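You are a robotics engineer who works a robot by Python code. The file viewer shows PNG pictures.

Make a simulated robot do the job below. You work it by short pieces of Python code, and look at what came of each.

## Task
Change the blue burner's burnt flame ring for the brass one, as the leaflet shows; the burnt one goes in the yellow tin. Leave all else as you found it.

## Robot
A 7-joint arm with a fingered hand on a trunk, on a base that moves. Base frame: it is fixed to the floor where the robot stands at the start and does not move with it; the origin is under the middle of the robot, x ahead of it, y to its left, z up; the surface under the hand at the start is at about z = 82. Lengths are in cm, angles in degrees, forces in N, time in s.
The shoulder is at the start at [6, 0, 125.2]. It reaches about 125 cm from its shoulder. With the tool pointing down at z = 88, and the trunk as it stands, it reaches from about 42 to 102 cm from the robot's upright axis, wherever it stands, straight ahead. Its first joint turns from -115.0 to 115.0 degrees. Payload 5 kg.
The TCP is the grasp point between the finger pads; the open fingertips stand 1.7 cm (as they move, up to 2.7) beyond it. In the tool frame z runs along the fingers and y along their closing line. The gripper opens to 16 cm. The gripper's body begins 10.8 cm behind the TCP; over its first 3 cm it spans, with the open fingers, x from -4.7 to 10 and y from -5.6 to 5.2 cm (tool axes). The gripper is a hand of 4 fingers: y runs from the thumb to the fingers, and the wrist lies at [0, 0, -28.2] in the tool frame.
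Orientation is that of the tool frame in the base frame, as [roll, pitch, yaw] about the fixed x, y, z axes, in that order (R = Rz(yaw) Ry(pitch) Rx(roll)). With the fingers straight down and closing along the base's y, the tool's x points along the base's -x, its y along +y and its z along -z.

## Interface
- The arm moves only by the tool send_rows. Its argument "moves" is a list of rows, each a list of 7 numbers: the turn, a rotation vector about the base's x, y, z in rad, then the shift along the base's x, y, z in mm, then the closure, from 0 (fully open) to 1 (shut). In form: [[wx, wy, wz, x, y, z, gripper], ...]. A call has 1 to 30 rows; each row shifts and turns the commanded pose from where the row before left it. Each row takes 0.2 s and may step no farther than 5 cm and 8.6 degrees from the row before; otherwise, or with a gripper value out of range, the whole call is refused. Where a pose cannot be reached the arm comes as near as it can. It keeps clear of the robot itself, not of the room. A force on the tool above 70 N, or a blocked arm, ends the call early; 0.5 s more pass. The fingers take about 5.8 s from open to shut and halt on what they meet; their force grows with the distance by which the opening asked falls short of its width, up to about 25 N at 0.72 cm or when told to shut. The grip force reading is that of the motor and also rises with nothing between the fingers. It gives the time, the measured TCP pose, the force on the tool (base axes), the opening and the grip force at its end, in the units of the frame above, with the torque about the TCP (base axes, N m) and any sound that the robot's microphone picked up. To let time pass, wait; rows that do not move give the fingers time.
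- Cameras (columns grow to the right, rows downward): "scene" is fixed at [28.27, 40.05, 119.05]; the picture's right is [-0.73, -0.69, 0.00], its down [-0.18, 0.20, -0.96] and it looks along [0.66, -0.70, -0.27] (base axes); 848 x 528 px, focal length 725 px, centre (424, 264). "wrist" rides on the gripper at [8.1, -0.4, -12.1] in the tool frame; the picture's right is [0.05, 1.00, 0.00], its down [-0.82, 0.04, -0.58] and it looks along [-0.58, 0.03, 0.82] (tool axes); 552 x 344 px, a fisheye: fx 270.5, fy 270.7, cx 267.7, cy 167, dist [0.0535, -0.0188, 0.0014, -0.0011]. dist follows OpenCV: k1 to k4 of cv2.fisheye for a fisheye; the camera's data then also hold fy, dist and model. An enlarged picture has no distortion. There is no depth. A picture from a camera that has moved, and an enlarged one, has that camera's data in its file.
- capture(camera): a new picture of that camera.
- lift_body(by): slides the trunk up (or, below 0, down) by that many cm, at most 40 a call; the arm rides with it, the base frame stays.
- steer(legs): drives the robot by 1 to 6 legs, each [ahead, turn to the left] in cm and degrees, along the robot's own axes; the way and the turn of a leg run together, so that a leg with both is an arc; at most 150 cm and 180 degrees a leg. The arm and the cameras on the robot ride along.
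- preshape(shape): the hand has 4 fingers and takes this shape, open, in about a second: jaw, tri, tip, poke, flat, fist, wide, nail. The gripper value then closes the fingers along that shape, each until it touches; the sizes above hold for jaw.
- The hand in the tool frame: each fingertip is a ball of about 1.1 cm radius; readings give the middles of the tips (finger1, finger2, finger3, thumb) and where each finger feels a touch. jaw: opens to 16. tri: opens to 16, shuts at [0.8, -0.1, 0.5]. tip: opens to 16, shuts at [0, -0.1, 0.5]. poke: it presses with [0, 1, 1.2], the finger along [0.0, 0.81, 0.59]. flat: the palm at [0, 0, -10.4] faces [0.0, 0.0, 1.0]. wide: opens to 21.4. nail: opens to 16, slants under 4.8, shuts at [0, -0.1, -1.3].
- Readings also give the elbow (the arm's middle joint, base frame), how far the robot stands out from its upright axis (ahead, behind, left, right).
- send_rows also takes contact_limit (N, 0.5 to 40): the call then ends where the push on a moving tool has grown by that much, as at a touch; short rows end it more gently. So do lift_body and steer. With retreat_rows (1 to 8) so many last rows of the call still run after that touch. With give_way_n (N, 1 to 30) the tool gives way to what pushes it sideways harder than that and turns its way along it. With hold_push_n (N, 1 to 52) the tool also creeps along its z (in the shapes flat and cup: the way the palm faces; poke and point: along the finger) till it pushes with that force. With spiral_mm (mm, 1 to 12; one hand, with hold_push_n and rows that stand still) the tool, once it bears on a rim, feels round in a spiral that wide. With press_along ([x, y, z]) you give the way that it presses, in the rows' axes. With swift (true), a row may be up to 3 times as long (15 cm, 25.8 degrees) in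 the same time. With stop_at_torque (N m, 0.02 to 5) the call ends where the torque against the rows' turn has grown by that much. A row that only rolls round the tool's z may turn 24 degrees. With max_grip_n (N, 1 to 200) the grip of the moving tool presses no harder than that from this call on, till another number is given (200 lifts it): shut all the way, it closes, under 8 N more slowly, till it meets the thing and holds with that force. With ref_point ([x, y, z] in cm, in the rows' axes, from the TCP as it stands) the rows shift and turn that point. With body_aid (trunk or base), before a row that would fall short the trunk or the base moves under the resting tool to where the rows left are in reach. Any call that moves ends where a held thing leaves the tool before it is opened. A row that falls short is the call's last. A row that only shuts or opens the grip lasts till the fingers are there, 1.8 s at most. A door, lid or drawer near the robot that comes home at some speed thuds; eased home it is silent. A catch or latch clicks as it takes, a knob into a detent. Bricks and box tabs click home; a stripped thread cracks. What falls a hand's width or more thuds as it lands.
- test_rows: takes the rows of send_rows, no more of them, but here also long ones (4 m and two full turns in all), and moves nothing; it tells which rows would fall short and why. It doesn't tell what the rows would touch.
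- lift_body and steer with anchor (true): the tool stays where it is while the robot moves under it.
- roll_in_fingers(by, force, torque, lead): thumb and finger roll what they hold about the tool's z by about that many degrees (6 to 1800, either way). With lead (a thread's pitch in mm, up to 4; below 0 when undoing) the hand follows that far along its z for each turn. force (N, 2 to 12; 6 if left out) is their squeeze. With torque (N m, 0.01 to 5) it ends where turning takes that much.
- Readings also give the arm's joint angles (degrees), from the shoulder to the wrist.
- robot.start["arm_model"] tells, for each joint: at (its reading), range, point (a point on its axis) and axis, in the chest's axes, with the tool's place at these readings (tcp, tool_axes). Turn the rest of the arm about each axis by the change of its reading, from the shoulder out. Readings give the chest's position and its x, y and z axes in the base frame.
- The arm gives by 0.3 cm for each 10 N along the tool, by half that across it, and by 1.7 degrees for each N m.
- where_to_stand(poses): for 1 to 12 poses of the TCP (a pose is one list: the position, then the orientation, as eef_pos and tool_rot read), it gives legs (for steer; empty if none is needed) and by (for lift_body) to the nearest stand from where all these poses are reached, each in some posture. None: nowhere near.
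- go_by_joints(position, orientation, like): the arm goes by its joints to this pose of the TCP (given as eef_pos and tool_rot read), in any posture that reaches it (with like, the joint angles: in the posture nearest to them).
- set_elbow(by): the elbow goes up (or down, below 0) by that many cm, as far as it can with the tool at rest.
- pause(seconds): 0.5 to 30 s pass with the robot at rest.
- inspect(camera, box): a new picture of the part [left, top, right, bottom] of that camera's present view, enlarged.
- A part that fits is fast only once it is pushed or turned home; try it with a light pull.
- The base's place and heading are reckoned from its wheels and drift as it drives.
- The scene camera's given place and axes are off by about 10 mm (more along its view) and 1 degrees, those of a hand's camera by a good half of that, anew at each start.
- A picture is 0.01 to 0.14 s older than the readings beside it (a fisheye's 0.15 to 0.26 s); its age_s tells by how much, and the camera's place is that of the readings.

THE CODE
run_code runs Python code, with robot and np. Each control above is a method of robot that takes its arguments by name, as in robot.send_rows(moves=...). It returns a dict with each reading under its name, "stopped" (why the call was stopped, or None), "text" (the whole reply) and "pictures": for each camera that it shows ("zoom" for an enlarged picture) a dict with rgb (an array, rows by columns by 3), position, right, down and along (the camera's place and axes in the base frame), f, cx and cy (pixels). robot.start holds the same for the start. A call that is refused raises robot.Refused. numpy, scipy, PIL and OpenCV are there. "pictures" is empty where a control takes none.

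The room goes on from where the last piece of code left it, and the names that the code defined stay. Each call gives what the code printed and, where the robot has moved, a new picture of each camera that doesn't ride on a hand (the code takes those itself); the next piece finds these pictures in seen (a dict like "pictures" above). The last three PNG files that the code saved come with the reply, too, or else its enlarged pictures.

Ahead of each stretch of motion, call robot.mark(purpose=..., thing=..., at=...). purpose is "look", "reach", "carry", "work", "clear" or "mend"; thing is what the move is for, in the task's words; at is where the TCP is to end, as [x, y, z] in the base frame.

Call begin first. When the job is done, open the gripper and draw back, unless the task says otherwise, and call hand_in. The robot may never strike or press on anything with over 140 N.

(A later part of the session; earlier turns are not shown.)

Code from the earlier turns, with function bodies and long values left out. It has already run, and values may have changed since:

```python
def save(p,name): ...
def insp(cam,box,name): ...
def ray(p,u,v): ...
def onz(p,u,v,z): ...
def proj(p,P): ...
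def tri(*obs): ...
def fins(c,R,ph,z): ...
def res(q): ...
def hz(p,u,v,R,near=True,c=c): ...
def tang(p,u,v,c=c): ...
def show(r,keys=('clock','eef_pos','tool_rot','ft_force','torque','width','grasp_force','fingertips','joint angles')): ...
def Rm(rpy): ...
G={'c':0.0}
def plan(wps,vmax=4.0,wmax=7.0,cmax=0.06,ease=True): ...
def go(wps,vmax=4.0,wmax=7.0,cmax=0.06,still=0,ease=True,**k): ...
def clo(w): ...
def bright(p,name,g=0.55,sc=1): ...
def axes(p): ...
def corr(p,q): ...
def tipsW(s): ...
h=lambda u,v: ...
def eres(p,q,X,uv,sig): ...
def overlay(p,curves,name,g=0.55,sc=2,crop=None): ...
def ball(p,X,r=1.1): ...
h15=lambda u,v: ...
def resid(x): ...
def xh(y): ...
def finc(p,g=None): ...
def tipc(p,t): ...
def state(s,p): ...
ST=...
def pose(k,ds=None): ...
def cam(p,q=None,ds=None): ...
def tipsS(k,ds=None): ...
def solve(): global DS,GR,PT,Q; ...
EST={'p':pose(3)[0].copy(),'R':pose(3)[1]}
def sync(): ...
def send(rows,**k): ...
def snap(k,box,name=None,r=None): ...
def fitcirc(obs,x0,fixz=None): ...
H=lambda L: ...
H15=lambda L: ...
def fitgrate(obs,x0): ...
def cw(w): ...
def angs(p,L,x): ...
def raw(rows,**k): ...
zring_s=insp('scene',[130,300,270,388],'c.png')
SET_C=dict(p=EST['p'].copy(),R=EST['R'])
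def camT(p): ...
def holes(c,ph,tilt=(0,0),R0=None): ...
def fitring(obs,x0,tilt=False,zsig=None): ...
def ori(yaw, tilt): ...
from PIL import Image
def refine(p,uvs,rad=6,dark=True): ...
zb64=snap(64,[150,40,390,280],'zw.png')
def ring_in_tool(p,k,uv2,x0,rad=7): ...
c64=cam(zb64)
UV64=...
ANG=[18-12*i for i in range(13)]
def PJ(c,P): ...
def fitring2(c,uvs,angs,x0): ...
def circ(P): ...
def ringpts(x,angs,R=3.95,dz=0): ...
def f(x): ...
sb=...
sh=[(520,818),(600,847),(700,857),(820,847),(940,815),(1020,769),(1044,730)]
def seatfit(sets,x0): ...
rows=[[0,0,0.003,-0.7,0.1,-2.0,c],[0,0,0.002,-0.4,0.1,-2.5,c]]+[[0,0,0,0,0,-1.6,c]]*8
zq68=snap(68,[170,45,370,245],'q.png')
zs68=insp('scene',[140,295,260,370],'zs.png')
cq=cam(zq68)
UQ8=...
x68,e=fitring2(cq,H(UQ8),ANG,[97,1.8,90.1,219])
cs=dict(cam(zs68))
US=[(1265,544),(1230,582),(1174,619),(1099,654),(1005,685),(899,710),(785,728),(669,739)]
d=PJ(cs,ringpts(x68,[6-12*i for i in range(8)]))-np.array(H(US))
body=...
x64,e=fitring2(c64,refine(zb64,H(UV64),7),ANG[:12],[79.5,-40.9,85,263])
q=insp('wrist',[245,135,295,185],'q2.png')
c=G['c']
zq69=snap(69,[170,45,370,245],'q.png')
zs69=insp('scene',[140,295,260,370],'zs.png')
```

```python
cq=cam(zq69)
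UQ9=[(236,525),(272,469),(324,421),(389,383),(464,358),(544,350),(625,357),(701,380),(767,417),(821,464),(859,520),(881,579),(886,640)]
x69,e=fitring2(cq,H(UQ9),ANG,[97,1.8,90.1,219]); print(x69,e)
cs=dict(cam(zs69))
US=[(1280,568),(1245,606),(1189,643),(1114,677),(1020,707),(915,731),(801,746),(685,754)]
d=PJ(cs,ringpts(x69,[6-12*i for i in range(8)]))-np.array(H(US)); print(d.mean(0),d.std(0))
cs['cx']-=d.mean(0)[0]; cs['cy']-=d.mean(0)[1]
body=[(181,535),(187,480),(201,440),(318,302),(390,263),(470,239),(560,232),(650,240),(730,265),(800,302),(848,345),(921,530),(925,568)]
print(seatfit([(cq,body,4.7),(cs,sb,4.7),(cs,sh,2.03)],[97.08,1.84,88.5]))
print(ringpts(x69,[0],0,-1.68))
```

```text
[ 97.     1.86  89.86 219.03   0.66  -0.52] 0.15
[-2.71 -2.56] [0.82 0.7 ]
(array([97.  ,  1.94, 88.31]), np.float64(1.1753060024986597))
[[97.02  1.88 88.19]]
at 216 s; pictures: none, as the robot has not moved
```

```python
robot.mark(purpose='clear',thing='brass flame ring',at=[96.88,1.8,90.0])
c=clo(9.6)
r=send([[0,0,0,0,0.3,0,G['c']],[0,0,0,0,0,0,c],[0,0,0,0,0,0,c]])
zq70=snap(70,[170,45,370,245],'q.png')
zs70=insp('scene',[140,295,260,370],'zs.png'); bright(zs70,'zs.png',0.55,2)
```

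```text
clock: 218.3
eef_pos: [96.72, 1.73, 89.84]
tool_rot: [-179.7, -0.2, 173.4]
ft_force: [1.5, 1.8, 1.7]
mean force: [1.25, 1.2, 0.39]
torque: [-0.16, 0.01, 0.07]
width: 9.51
grasp_force: 0.1
fingertips: [[3.01, 5.41, 0.76], [0.06, 5.87, 0.64], [-3.08, 5.81, 0.64], [0.0, -5.85, 0.4]]
touch: [[3.71, 6.3, 1.02], -, [-3.68, 6.7, 1.13], [0.79, -6.71, 0.91]]
joint angles: [8.1, 58.2, 15.2, 79.6, -18.7, 44.8, -69.8]
joints allow a turn about the tool's z of: [290.0, -120.0]
stopped: None | aimed [96.88  1.8  89.98] est [96.83  1.78 89.94]
at 218 s; pictures: scene, q.png, zs.png
```

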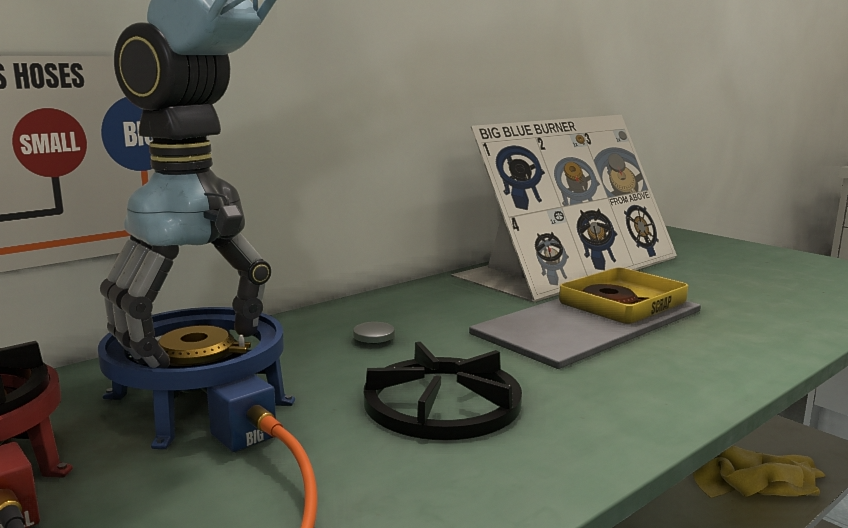

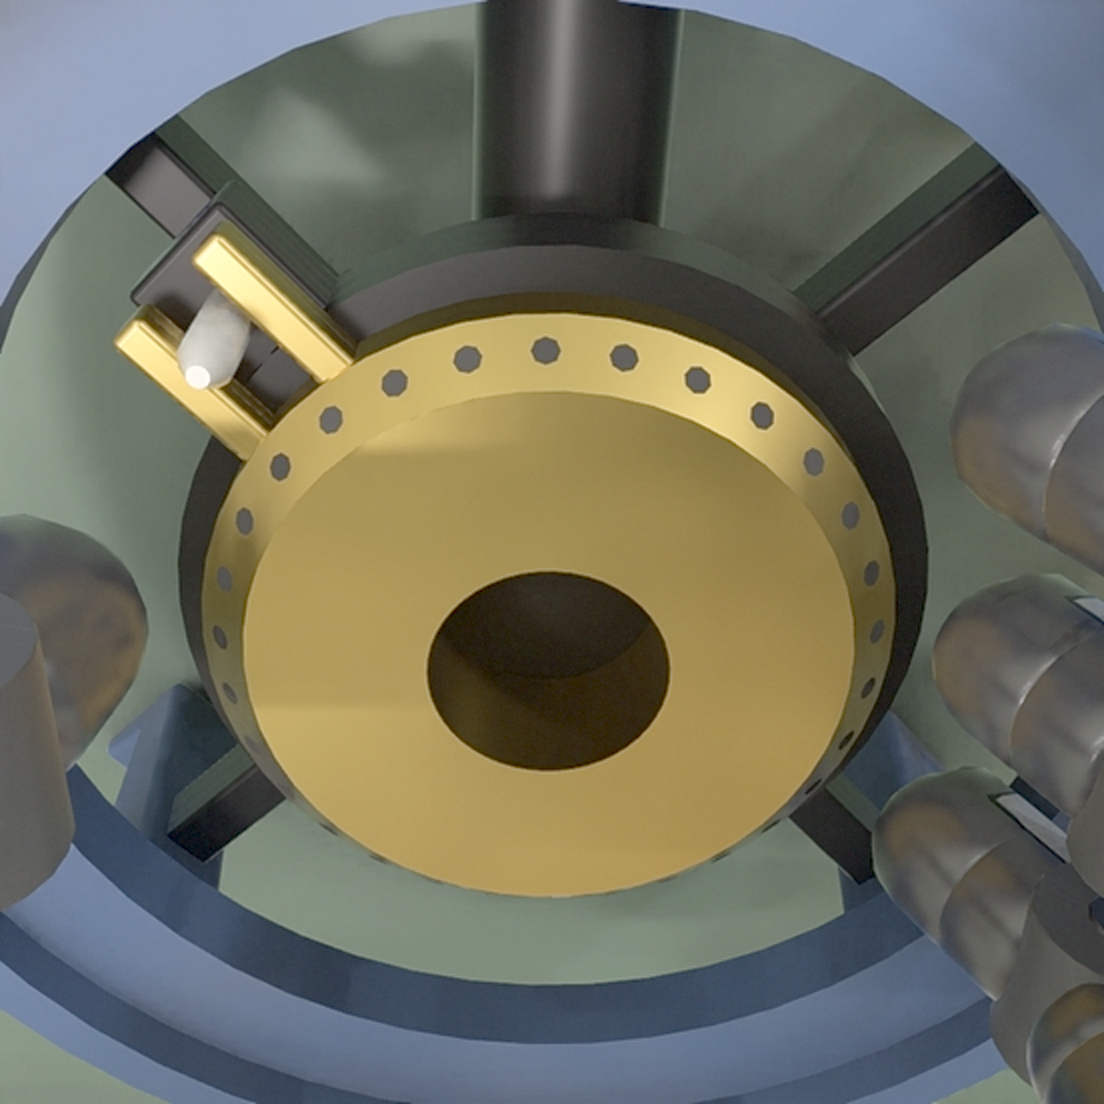

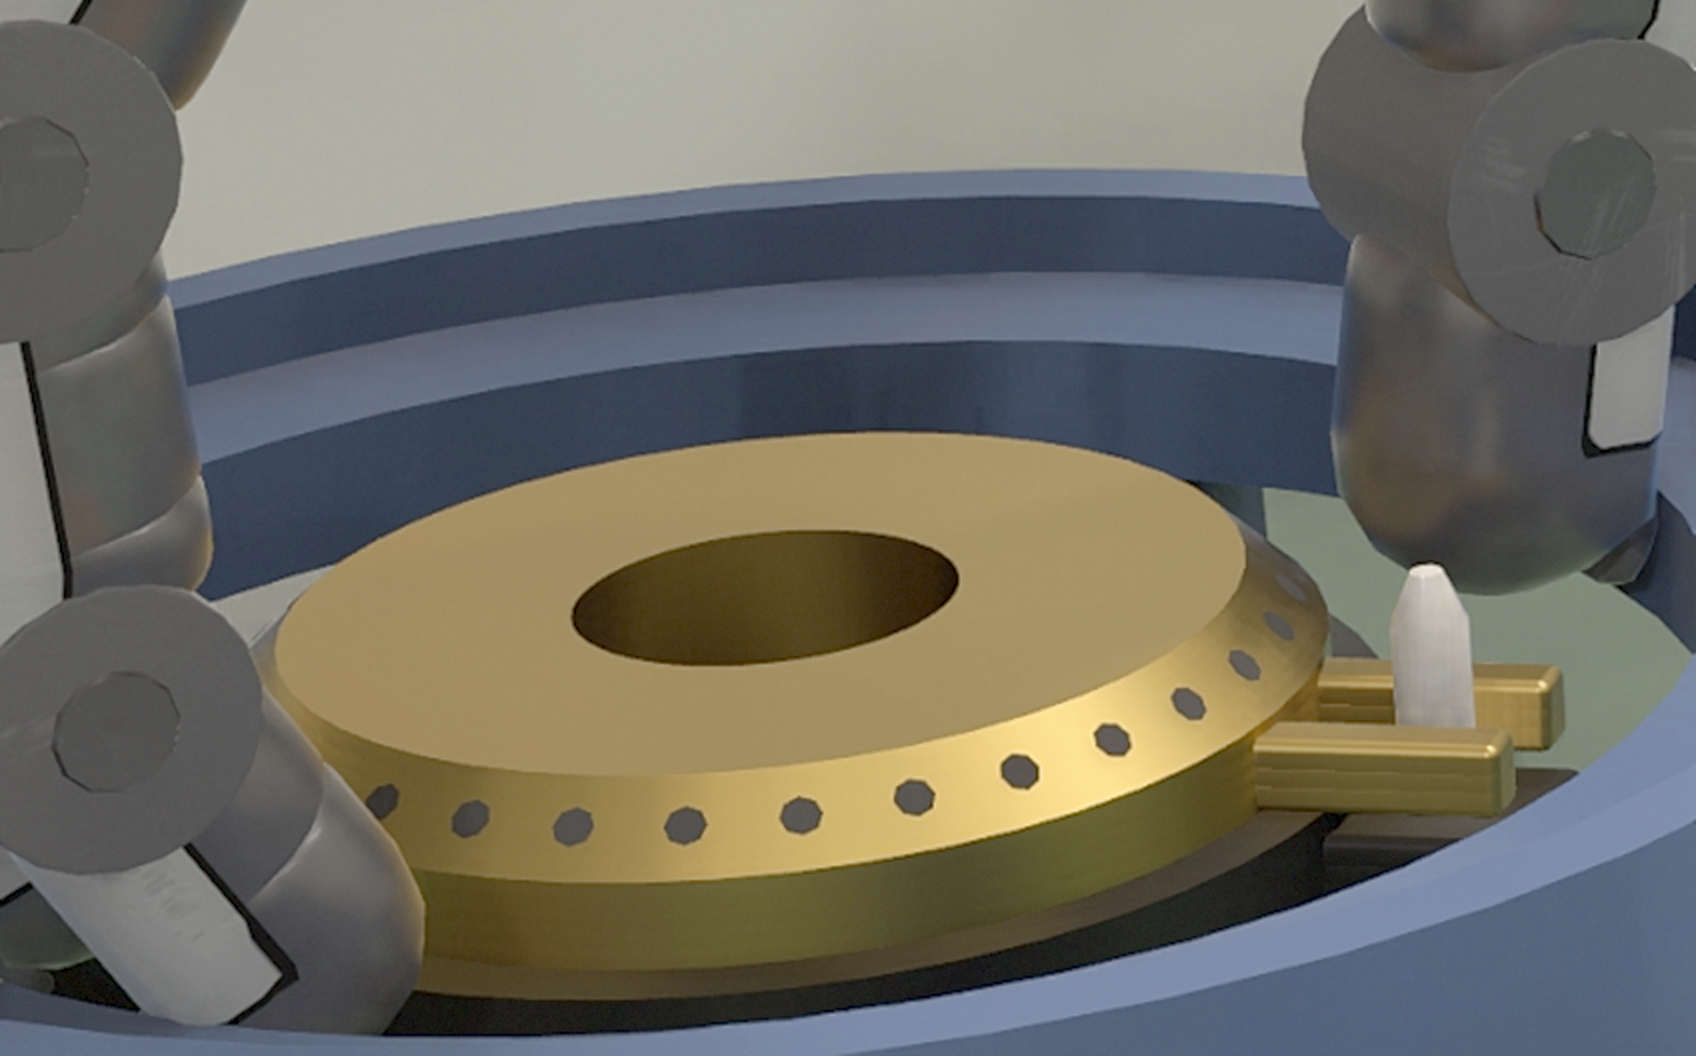

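```python
cq=cam(zq70)
UQ0=[(245,520),(280,466),(331,419),(394,382),(468,358),(546,350),(624,357),(697,379),(762,415),(814,461),(851,515),(872,573),(877,631)]
x70,e=fitring2(cq,H(UQ0),ANG,[97,1.8,89.3,219]); print(x70,e)
cs=dict(cam(zs70))
US=[(1279,625),(1244,664),(1189,703),(1112,739),(1020,771),(914,796),(801,815),(685,825),(573,826),(470,818)]
d=PJ(cs,ringpts(x70,[6-12*i for i in range(10)]))-np.array(H(US)); print(d.mean(0),d.std(0))
cs['cx']-=d.mean(0)[0]; cs['cy']-=d.mean(0)[1]
body=[(179,565),(186,500),(212,436),(328,312),(400,274),(480,251),(565,244),(650,251),(730,274),(800,311),(850,358),(900,440),(928,550),(918,640),(890,710),(186,650)]
print(seatfit([(cq,body,4.7),(cs,sb,4.7)],[97.08,1.84,88.5]))
zz=insp('scene',[130,300,270,388],'zs.png')
a=(255*(zz['rgb']/255.)**0.6).astype('uint8'); b=(255*(zring_s['rgb']/255.)**0.6).astype('uint8')
Image.fromarray(np.vstack([a,b,(a//2+b//2)])).save('cmp.png')
```

```text
[ 96.98   1.78  89.36 218.78  -0.2    0.02] 0.15
[ 4.33 -6.03] [1.1  0.34]
(array([96.92,  1.86, 88.36]), np.float64(1.5383154161310861))
at 218 s; pictures: zs.png, cmp.png
```

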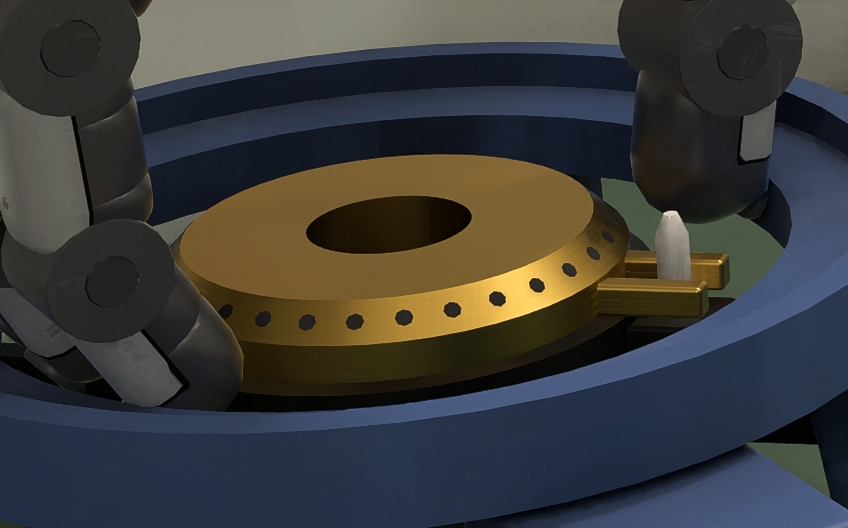

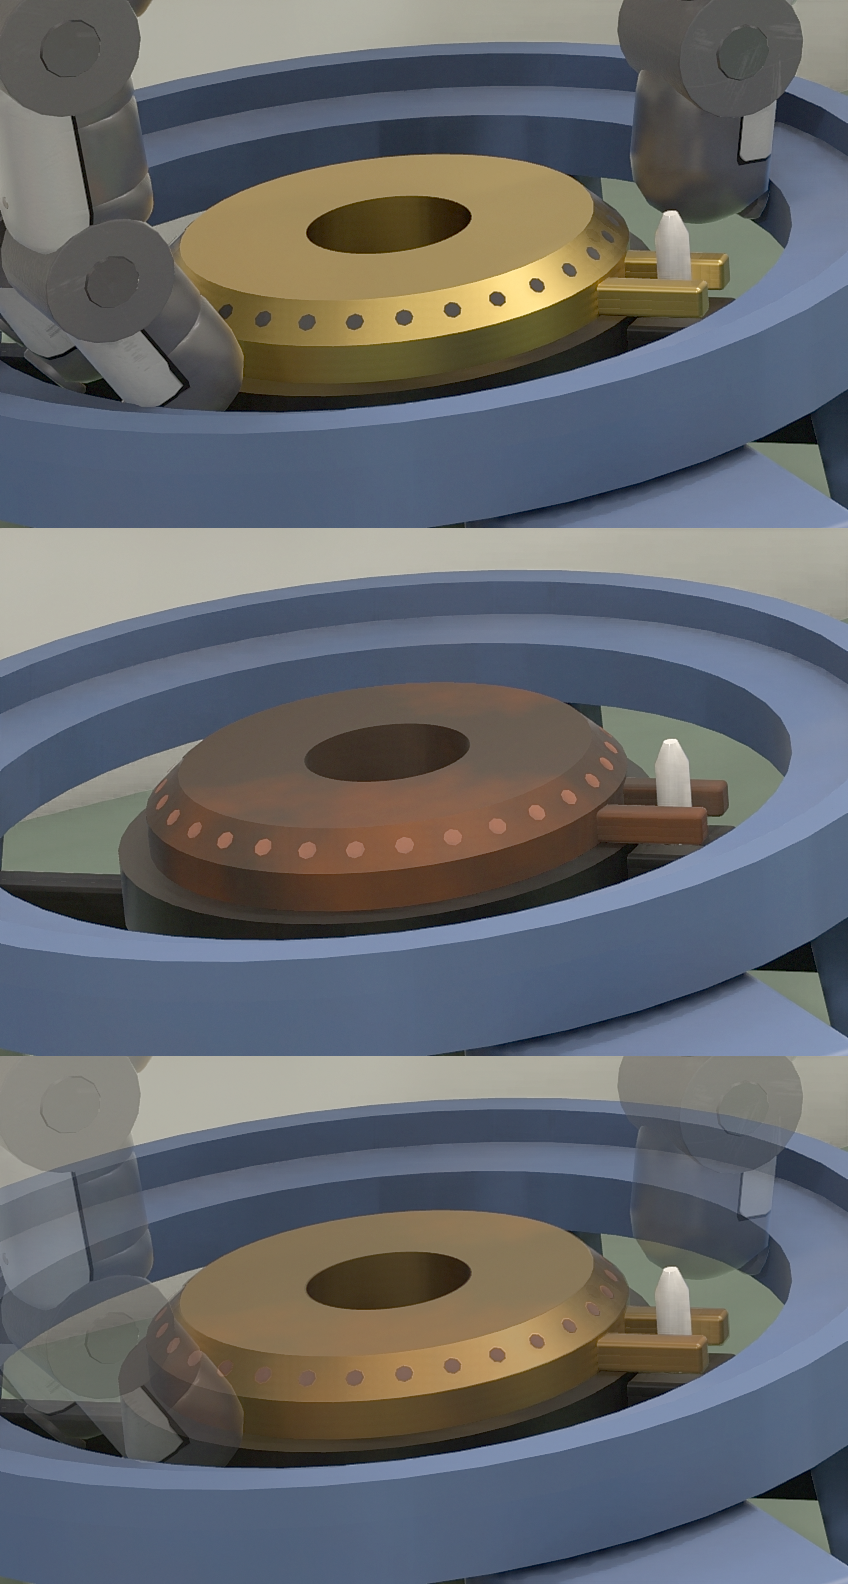

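```python
sync()
p0=np.array(EST['p']); OC=ori(173.4,0)
print(SET_C)
robot.mark(purpose='reach',thing='burner cap',at=[96.0,-24.1,86.8])
wps=[(p0+[0,0,0.6],OC,clo(9.1)),(p0+[0,0,2.6],OC,None),([96.7,-3,93.8],OC,clo(8.5)),([96.1,-19,93.0],OC,clo(7.0)),([96.0,-23.8,89.5],OC,clo(6.8)),([96.0,-24.1,86.8],OC,None)]
r=go(wps,vmax=2.8,cmax=0.035)
zq71=snap(71,[190,60,350,220],'q.png')
zs71=insp('scene',[310,280,440,361],'zs.png'); bright(zs71,'zs.png',0.7,1)
```

```text
{'p': array([ 95.99, -24.  ,  83.95]), 'R': Rotation.from_matrix(array([[-1.  ,  0.04,  0.  ],
                            [ 0.04,  1.  ,  0.03],
                            [ 0.  ,  0.03, -1.  ]]))}
clock: 221.5
eef_pos: [96.05, -24.29, 86.59]
tool_rot: [-179.7, -0.2, 173.4]
ft_force: [-0.3, 0.1, -0.3]
torque: [0.02, -0.01, 0.0]
width: 6.93
grasp_force: 0.0
fingertips: [[2.98, 4.46, 0.56], [0.07, 4.49, 0.61], [-3.0, 4.48, 0.53], [0.02, -4.69, 0.34]]
joint angles: [26.1, 63.6, 15.6, 72.6, -19.8, 46.6, -88.4]
joints allow a turn about the tool's z of: [310.0, -100.0]
stopped: None | aimed [ 96.  -24.1  86.8] est [ 96.02 -24.16  86.74]
at 222 s; pictures: scene, q.png, zs.png
```

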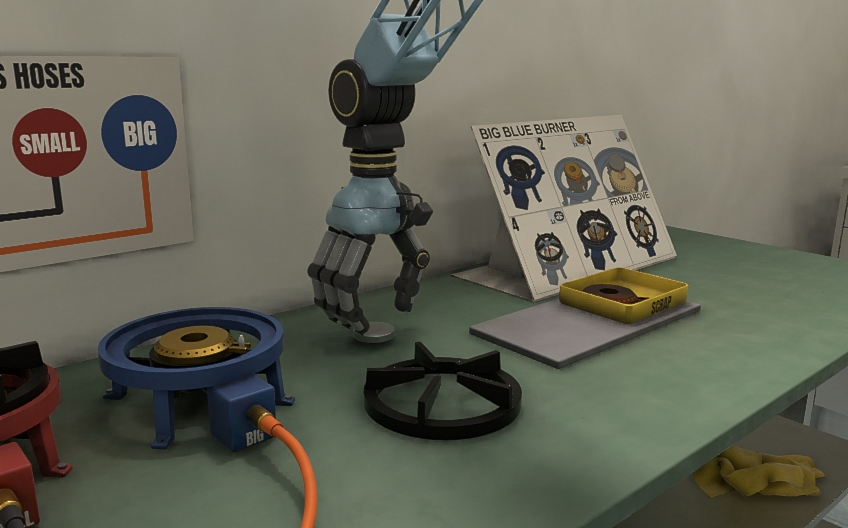

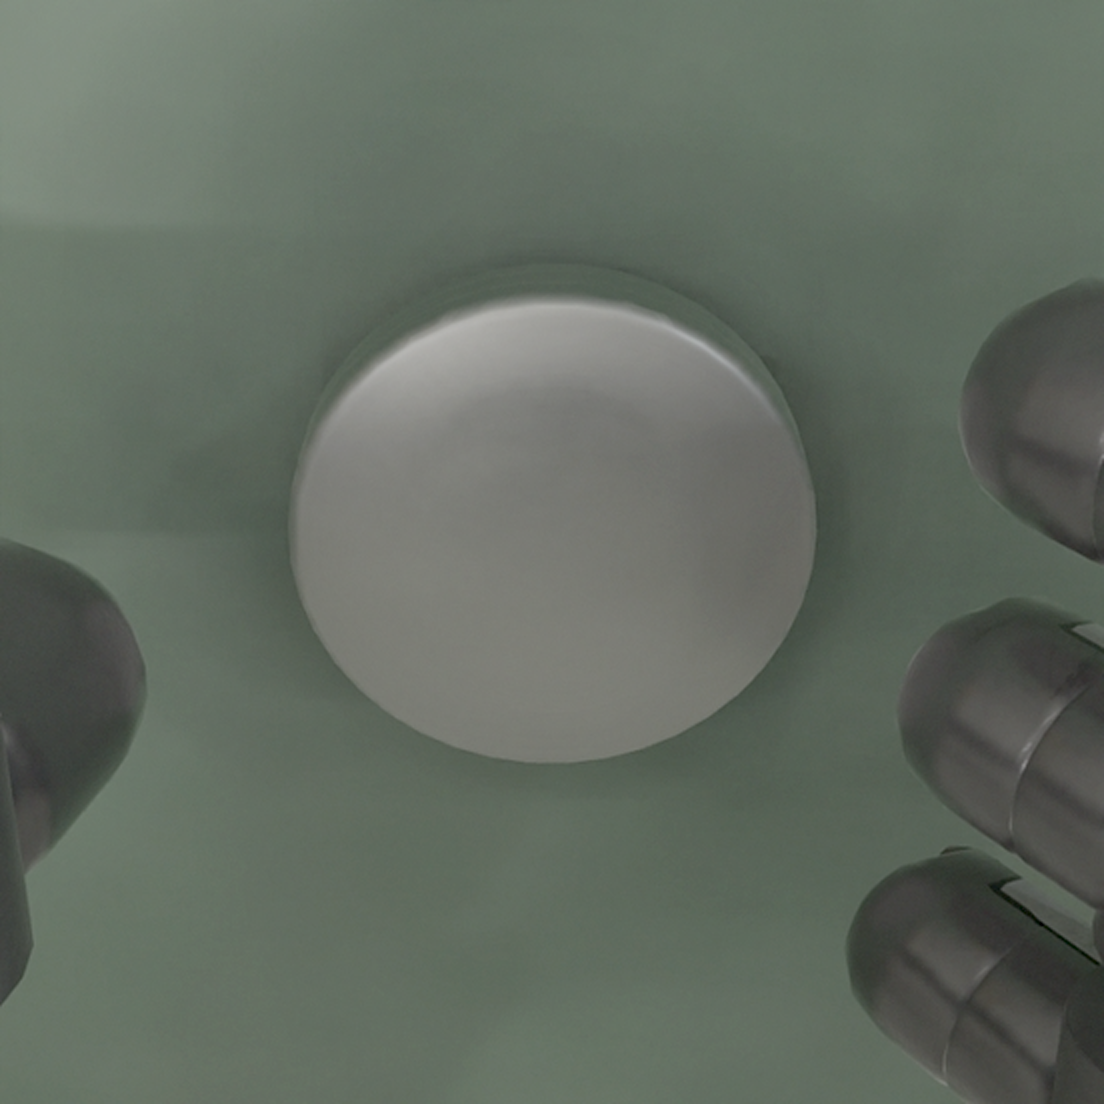

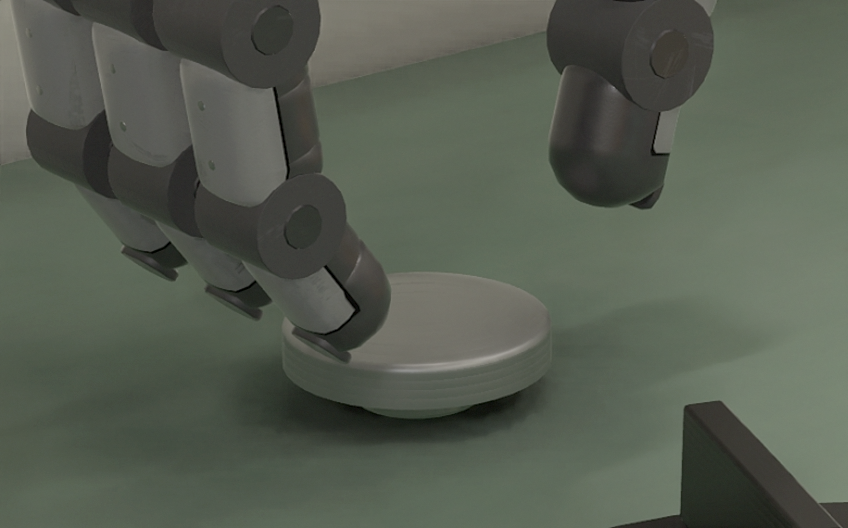

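```python
cq=cam(zq71)
top=[(290,530),(298,585),(325,648),(375,706),(450,746),(550,764),(650,745),(730,703),(785,640),(810,580),(817,530)]
print(seatfit([(cq,top,2.8)],[96,-24.1,83.6]), ST[71]['p'], ST[71]['R'].as_euler('xyz',degrees=True))
for z in (83.4,83.6,83.8): print(z,circ(np.array([onz(cq,*q,z) for q in H(top)])))
cs=cam(zs71)
tops=[(2*u,2*v) for u,v in [(400,273),(450,274),(500,283),(535,298),(551,320),(540,342),(500,361),(450,371),(400,373),(350,368),(310,357),(283,330)]]
print(seatfit([(cq,top,2.8),(cs,tops,2.8)],[96,-24.1,83.6]))
```

```text
(array([ 96.08, -24.18,  83.22]), np.float64(0.551873259259965)) [ 96.05 -24.37  86.6 ] [-179.72   -0.17  173.41]
83.4 [ 95.98 -24.18   2.77   0.01]
83.6 [ 95.87 -24.17   2.73   0.01]
83.8 [ 95.76 -24.17   2.7    0.01]
(array([ 95.86, -24.15,  83.6 ]), np.float64(2.738446220950918))
at 222 s; pictures: none, as the robot has not moved
```

```python
sync()
OC=ori(173.4,1.5)
robot.mark(purpose='reach',thing='burner cap',at=[95.93,-24.17,83.92])
d=np.array([95.93,-24.17,83.92])-np.array(ST[71]['p'])
tgt=np.array(EST['p'])+d
r=go([(tgt+[0,0,1.2],OC,clo(6.4)),(tgt,OC,None)],vmax=0.5,contact_limit=3.5)
zq72=snap(72,[190,70,350,230],'q.png')
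zs72=insp('scene',[310,280,440,361],'zs.png'); bright(zs72,'zs.png',0.7,1)
```

```text
clock: 223.4
eef_pos: [95.87, -24.15, 84.04]
tool_rot: [178.8, -0.2, 173.4]
ft_force: [0.0, -0.4, 0.6]
torque: [-0.01, 0.03, 0.03]
width: 6.4
grasp_force: 0.1
fingertips: [[3.05, 4.28, 0.65], [0.04, 4.34, 0.54], [-3.01, 4.29, 0.69], [-0.01, -4.32, 0.39]]
joint angles: [26.8, 65.8, 16.2, 72.0, -19.4, 45.1, -89.2]
joints allow a turn about the tool's z of: [310.0, -100.0]
stopped: None | aimed [ 95.89 -23.95  84.06] est [ 95.88 -24.01  84.05]
at 223 s; pictures: scene, q.png, zs.png
```

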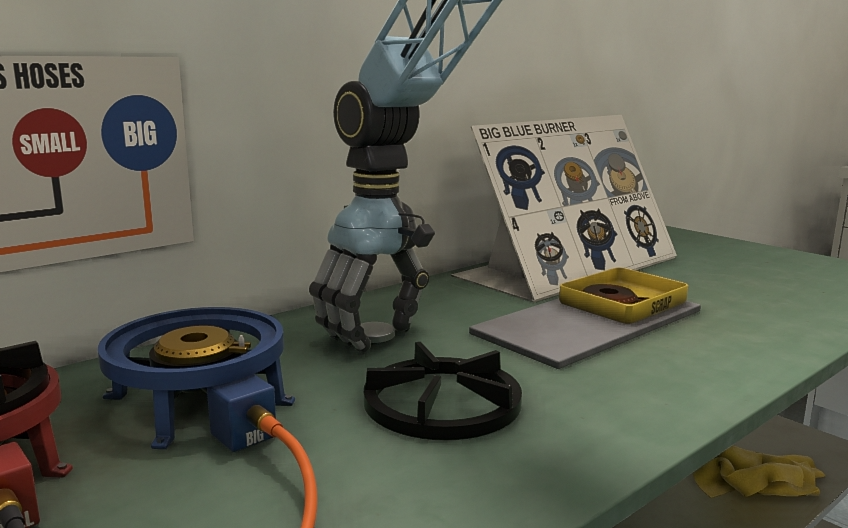

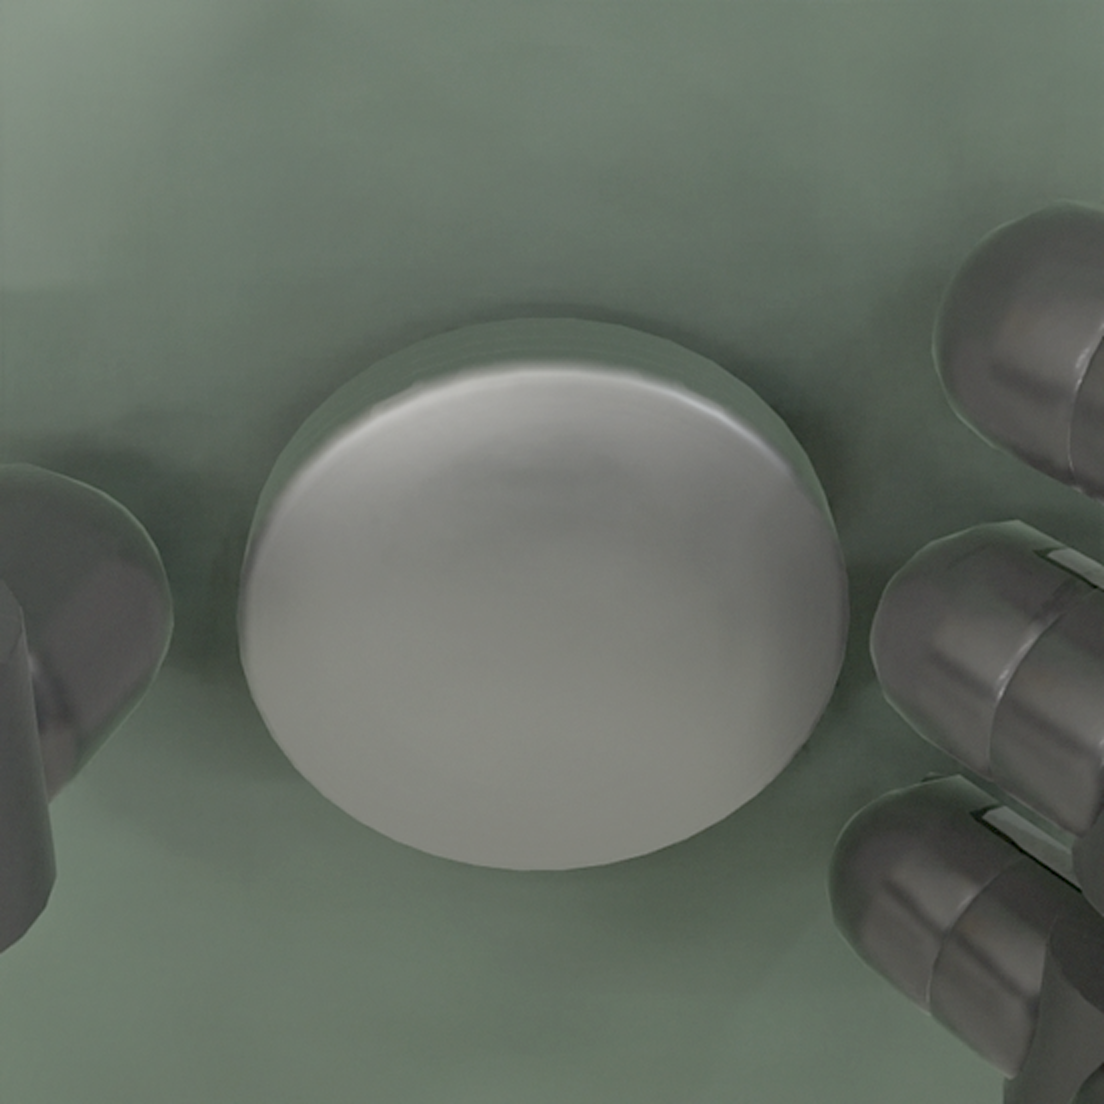

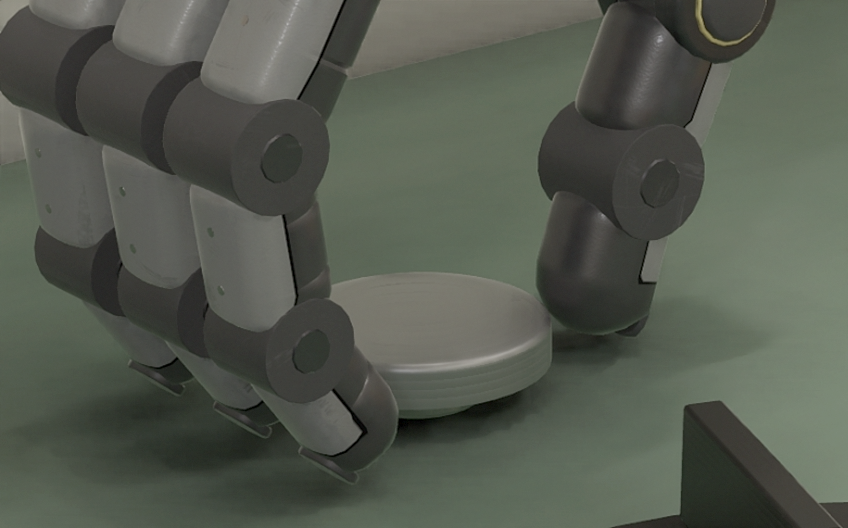

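```python
cq2=cam(zq72)
top2=[(238,620),(244,665),(275,738),(330,797),(400,840),(470,863),(540,871),(620,862),(700,833),(770,783),(820,722),(843,660),(849,615)]
for R in (2.7,2.75,2.8):
    x,e=seatfit([(cq2,top2,R)],[96,-24.1,83.6]); x1,e1=seatfit([(cq,top,R)],[96,-24.1,83.6])
    print(R,x,round(e,2),x1,np.round(ST[72]['R'].inv().apply(x-np.array(ST[72]['p'])),2))
print(ST[72]['p'])
# radius from the scene camera: silhouette width
cs=cam(zs71); dist=(np.array([95.9,-24.15,83.3])-cs['position'])@np.array(cs['along']); print('R scene',(552.5-282.5)/2*dist/cs['f'])
```

```text
2.7 [ 95.64 -24.04  84.13] 0.43 [ 95.76 -24.16  83.8 ] [ 0.24  0.1  -0.07]
2.75 [ 95.8  -24.05  83.89] 0.43 [ 95.92 -24.17  83.51] [0.08 0.11 0.17]
2.8 [ 95.96 -24.05  83.65] 0.43 [ 96.08 -24.18  83.22] [-0.08  0.12  0.41]
[ 95.87 -24.17  84.05]
R scene 2.815277235463826
at 223 s; pictures: none, as the robot has not moved
```

```python
c0=G['c']; c=clo(2.6)
r=send([[0,0,0,0.5,1.0,-1.2,c0+0.02],[0,0,0,0,0,0,c],[0,0,0,0,0,0,c],[0,0,0,0,0,0,c]],max_grip_n=12)
zq73=snap(73,[190,70,350,230],'q.png')
zs73=insp('scene',[310,280,440,361],'zs.png'); bright(zs73,'zs.png',0.7,1)
```

```text
clock: 225.3
eef_pos: [95.83, -24.04, 83.85]
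tool_rot: [178.8, -0.1, 173.3]
ft_force: [-0.5, 0.2, 1.1]
mean force: [-0.14, -0.59, 0.38]
torque: [-0.01, 0.04, 0.0]
width: 4.33
grasp_force: 12.0
fingertips: [[3.05, 2.64, 0.48], [0.0, 3.95, 0.74], [-3.04, 2.74, 0.54], [-0.01, -3.34, 0.4]]
touch: [-, [-0.1, 3.11, 0.73], -, [-0.02, -2.42, 0.56]]
joint angles: [26.8, 65.8, 16.2, 72.1, -19.4, 45.0, -89.2]
joints allow a turn about the tool's z of: [310.0, -100.0]
stopped: None | aimed [ 95.93 -23.91  83.93] est [ 95.9  -23.95  83.91]
at 225 s; pictures: scene, q.png, zs.png
```

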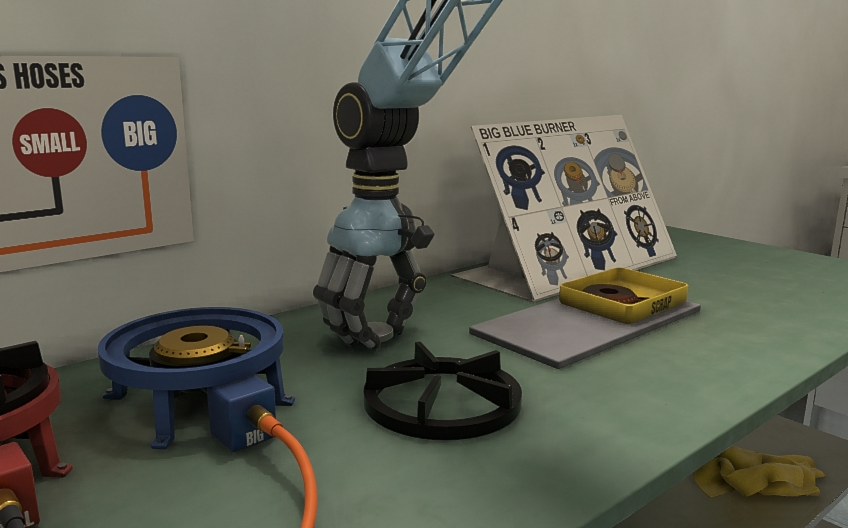

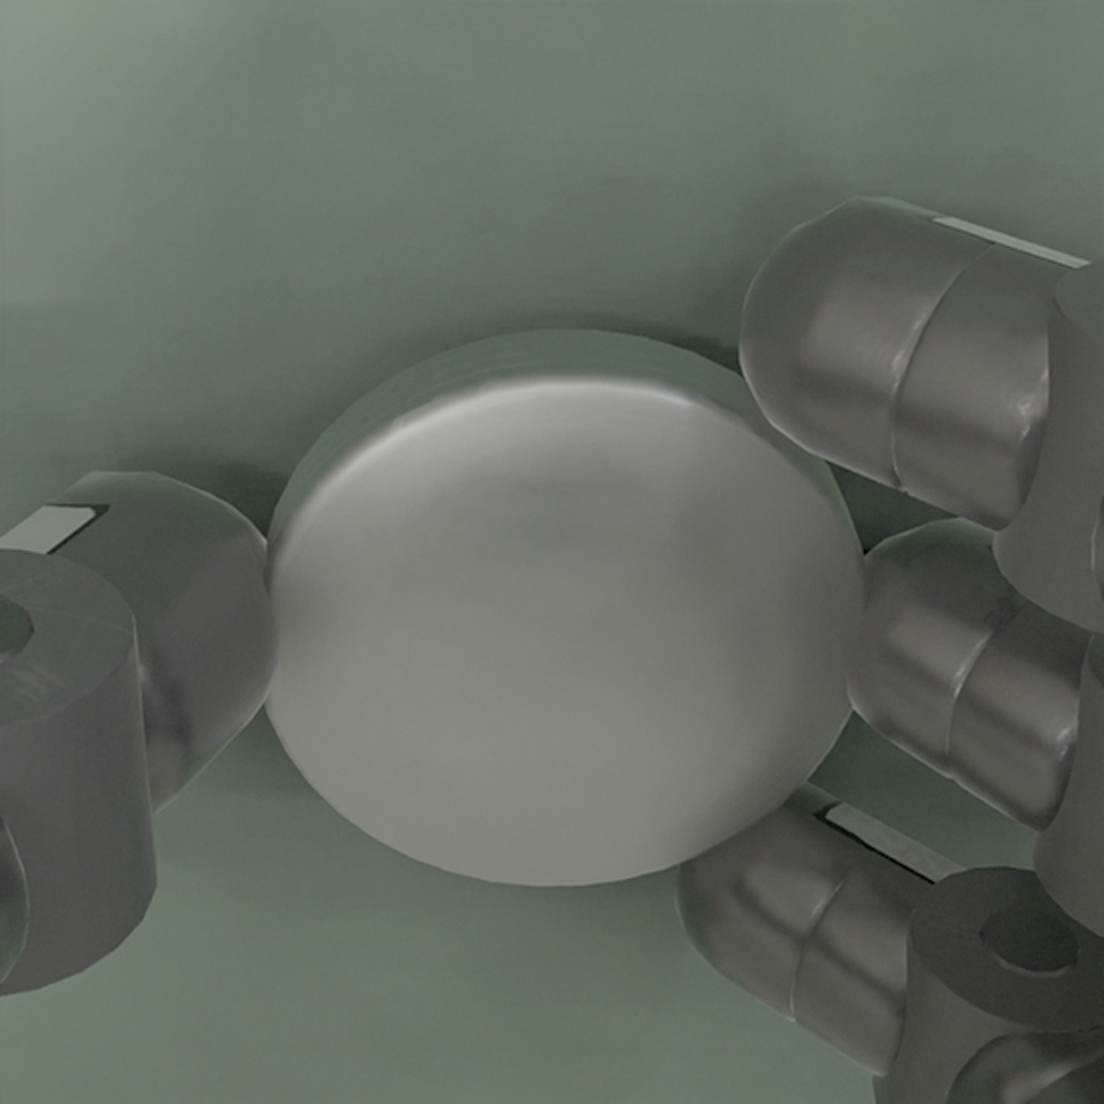

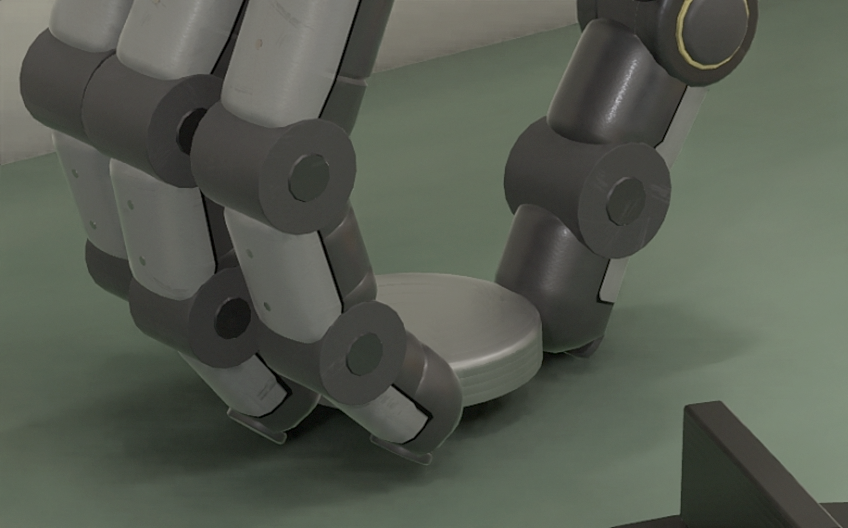

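```python
cq3=cam(zq73)
top3=[(266,706),(285,745),(330,800),(400,850),(470,877),(550,887),(620,879),(680,862),(750,828),(805,785),(851,712)]
x,e=seatfit([(cq3,top3,2.8)],[96,-24.1,83.6]); CT=ST[73]['R'].inv().apply(x-np.array(ST[73]['p'])); print(x,e,CT)
assert e<2 and np.linalg.norm(CT-[-0.1,0.34,0.3])<0.5
sync(); p0=np.array(EST['p'])
off=ST[73]['R'].apply([-0.08,0.33,0.3])
ph=[96.97-off[0],1.8-off[1],92.3]
robot.mark(purpose='carry',thing='burner cap',at=[float(ph[0]),float(ph[1]),91.3])
r=go([(p0+[0,0,3],None,None),([96.1,-21,91],None,None),([96.3,-14,93.8],None,None),([ph[0],ph[1]-1.5,93.8],None,None),(ph,None,None)],vmax=2.2,still=1)
zq74=snap(74,[170,45,370,245],'q.png')
zs74=insp('scene',[140,295,260,370],'zs.png'); bright(zs74,'zs.png',0.55,2)
```

```text
[ 95.98 -23.8   83.63] 0.5806270892255201 [-0.13  0.29  0.23]
clock: 229.1
eef_pos: [96.77, 1.35, 92.18]
tool_rot: [178.6, -0.3, 173.3]
ft_force: [0.3, 1.0, -1.8]
torque: [0.01, 0.02, 0.0]
width: 4.31
grasp_force: 12.4
fingertips: [[3.05, 2.64, 0.48], [0.0, 3.95, 0.74], [-2.96, 2.65, 0.53], [-0.01, -3.34, 0.4]]
touch: [-, [-0.04, 3.17, 0.75], [-2.29, 1.97, 0.61], [-0.03, -2.4, 0.53]]
joint angles: [9.8, 56.5, 16.8, 80.1, -17.6, 46.1, -71.2]
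joints allow a turn about the tool's z of: [290.0, -120.0]
stopped: None | aimed [96.85  1.48 92.3 ] est [96.83  1.44 92.26]
at 229 s; pictures: scene, q.png, zs.png
```

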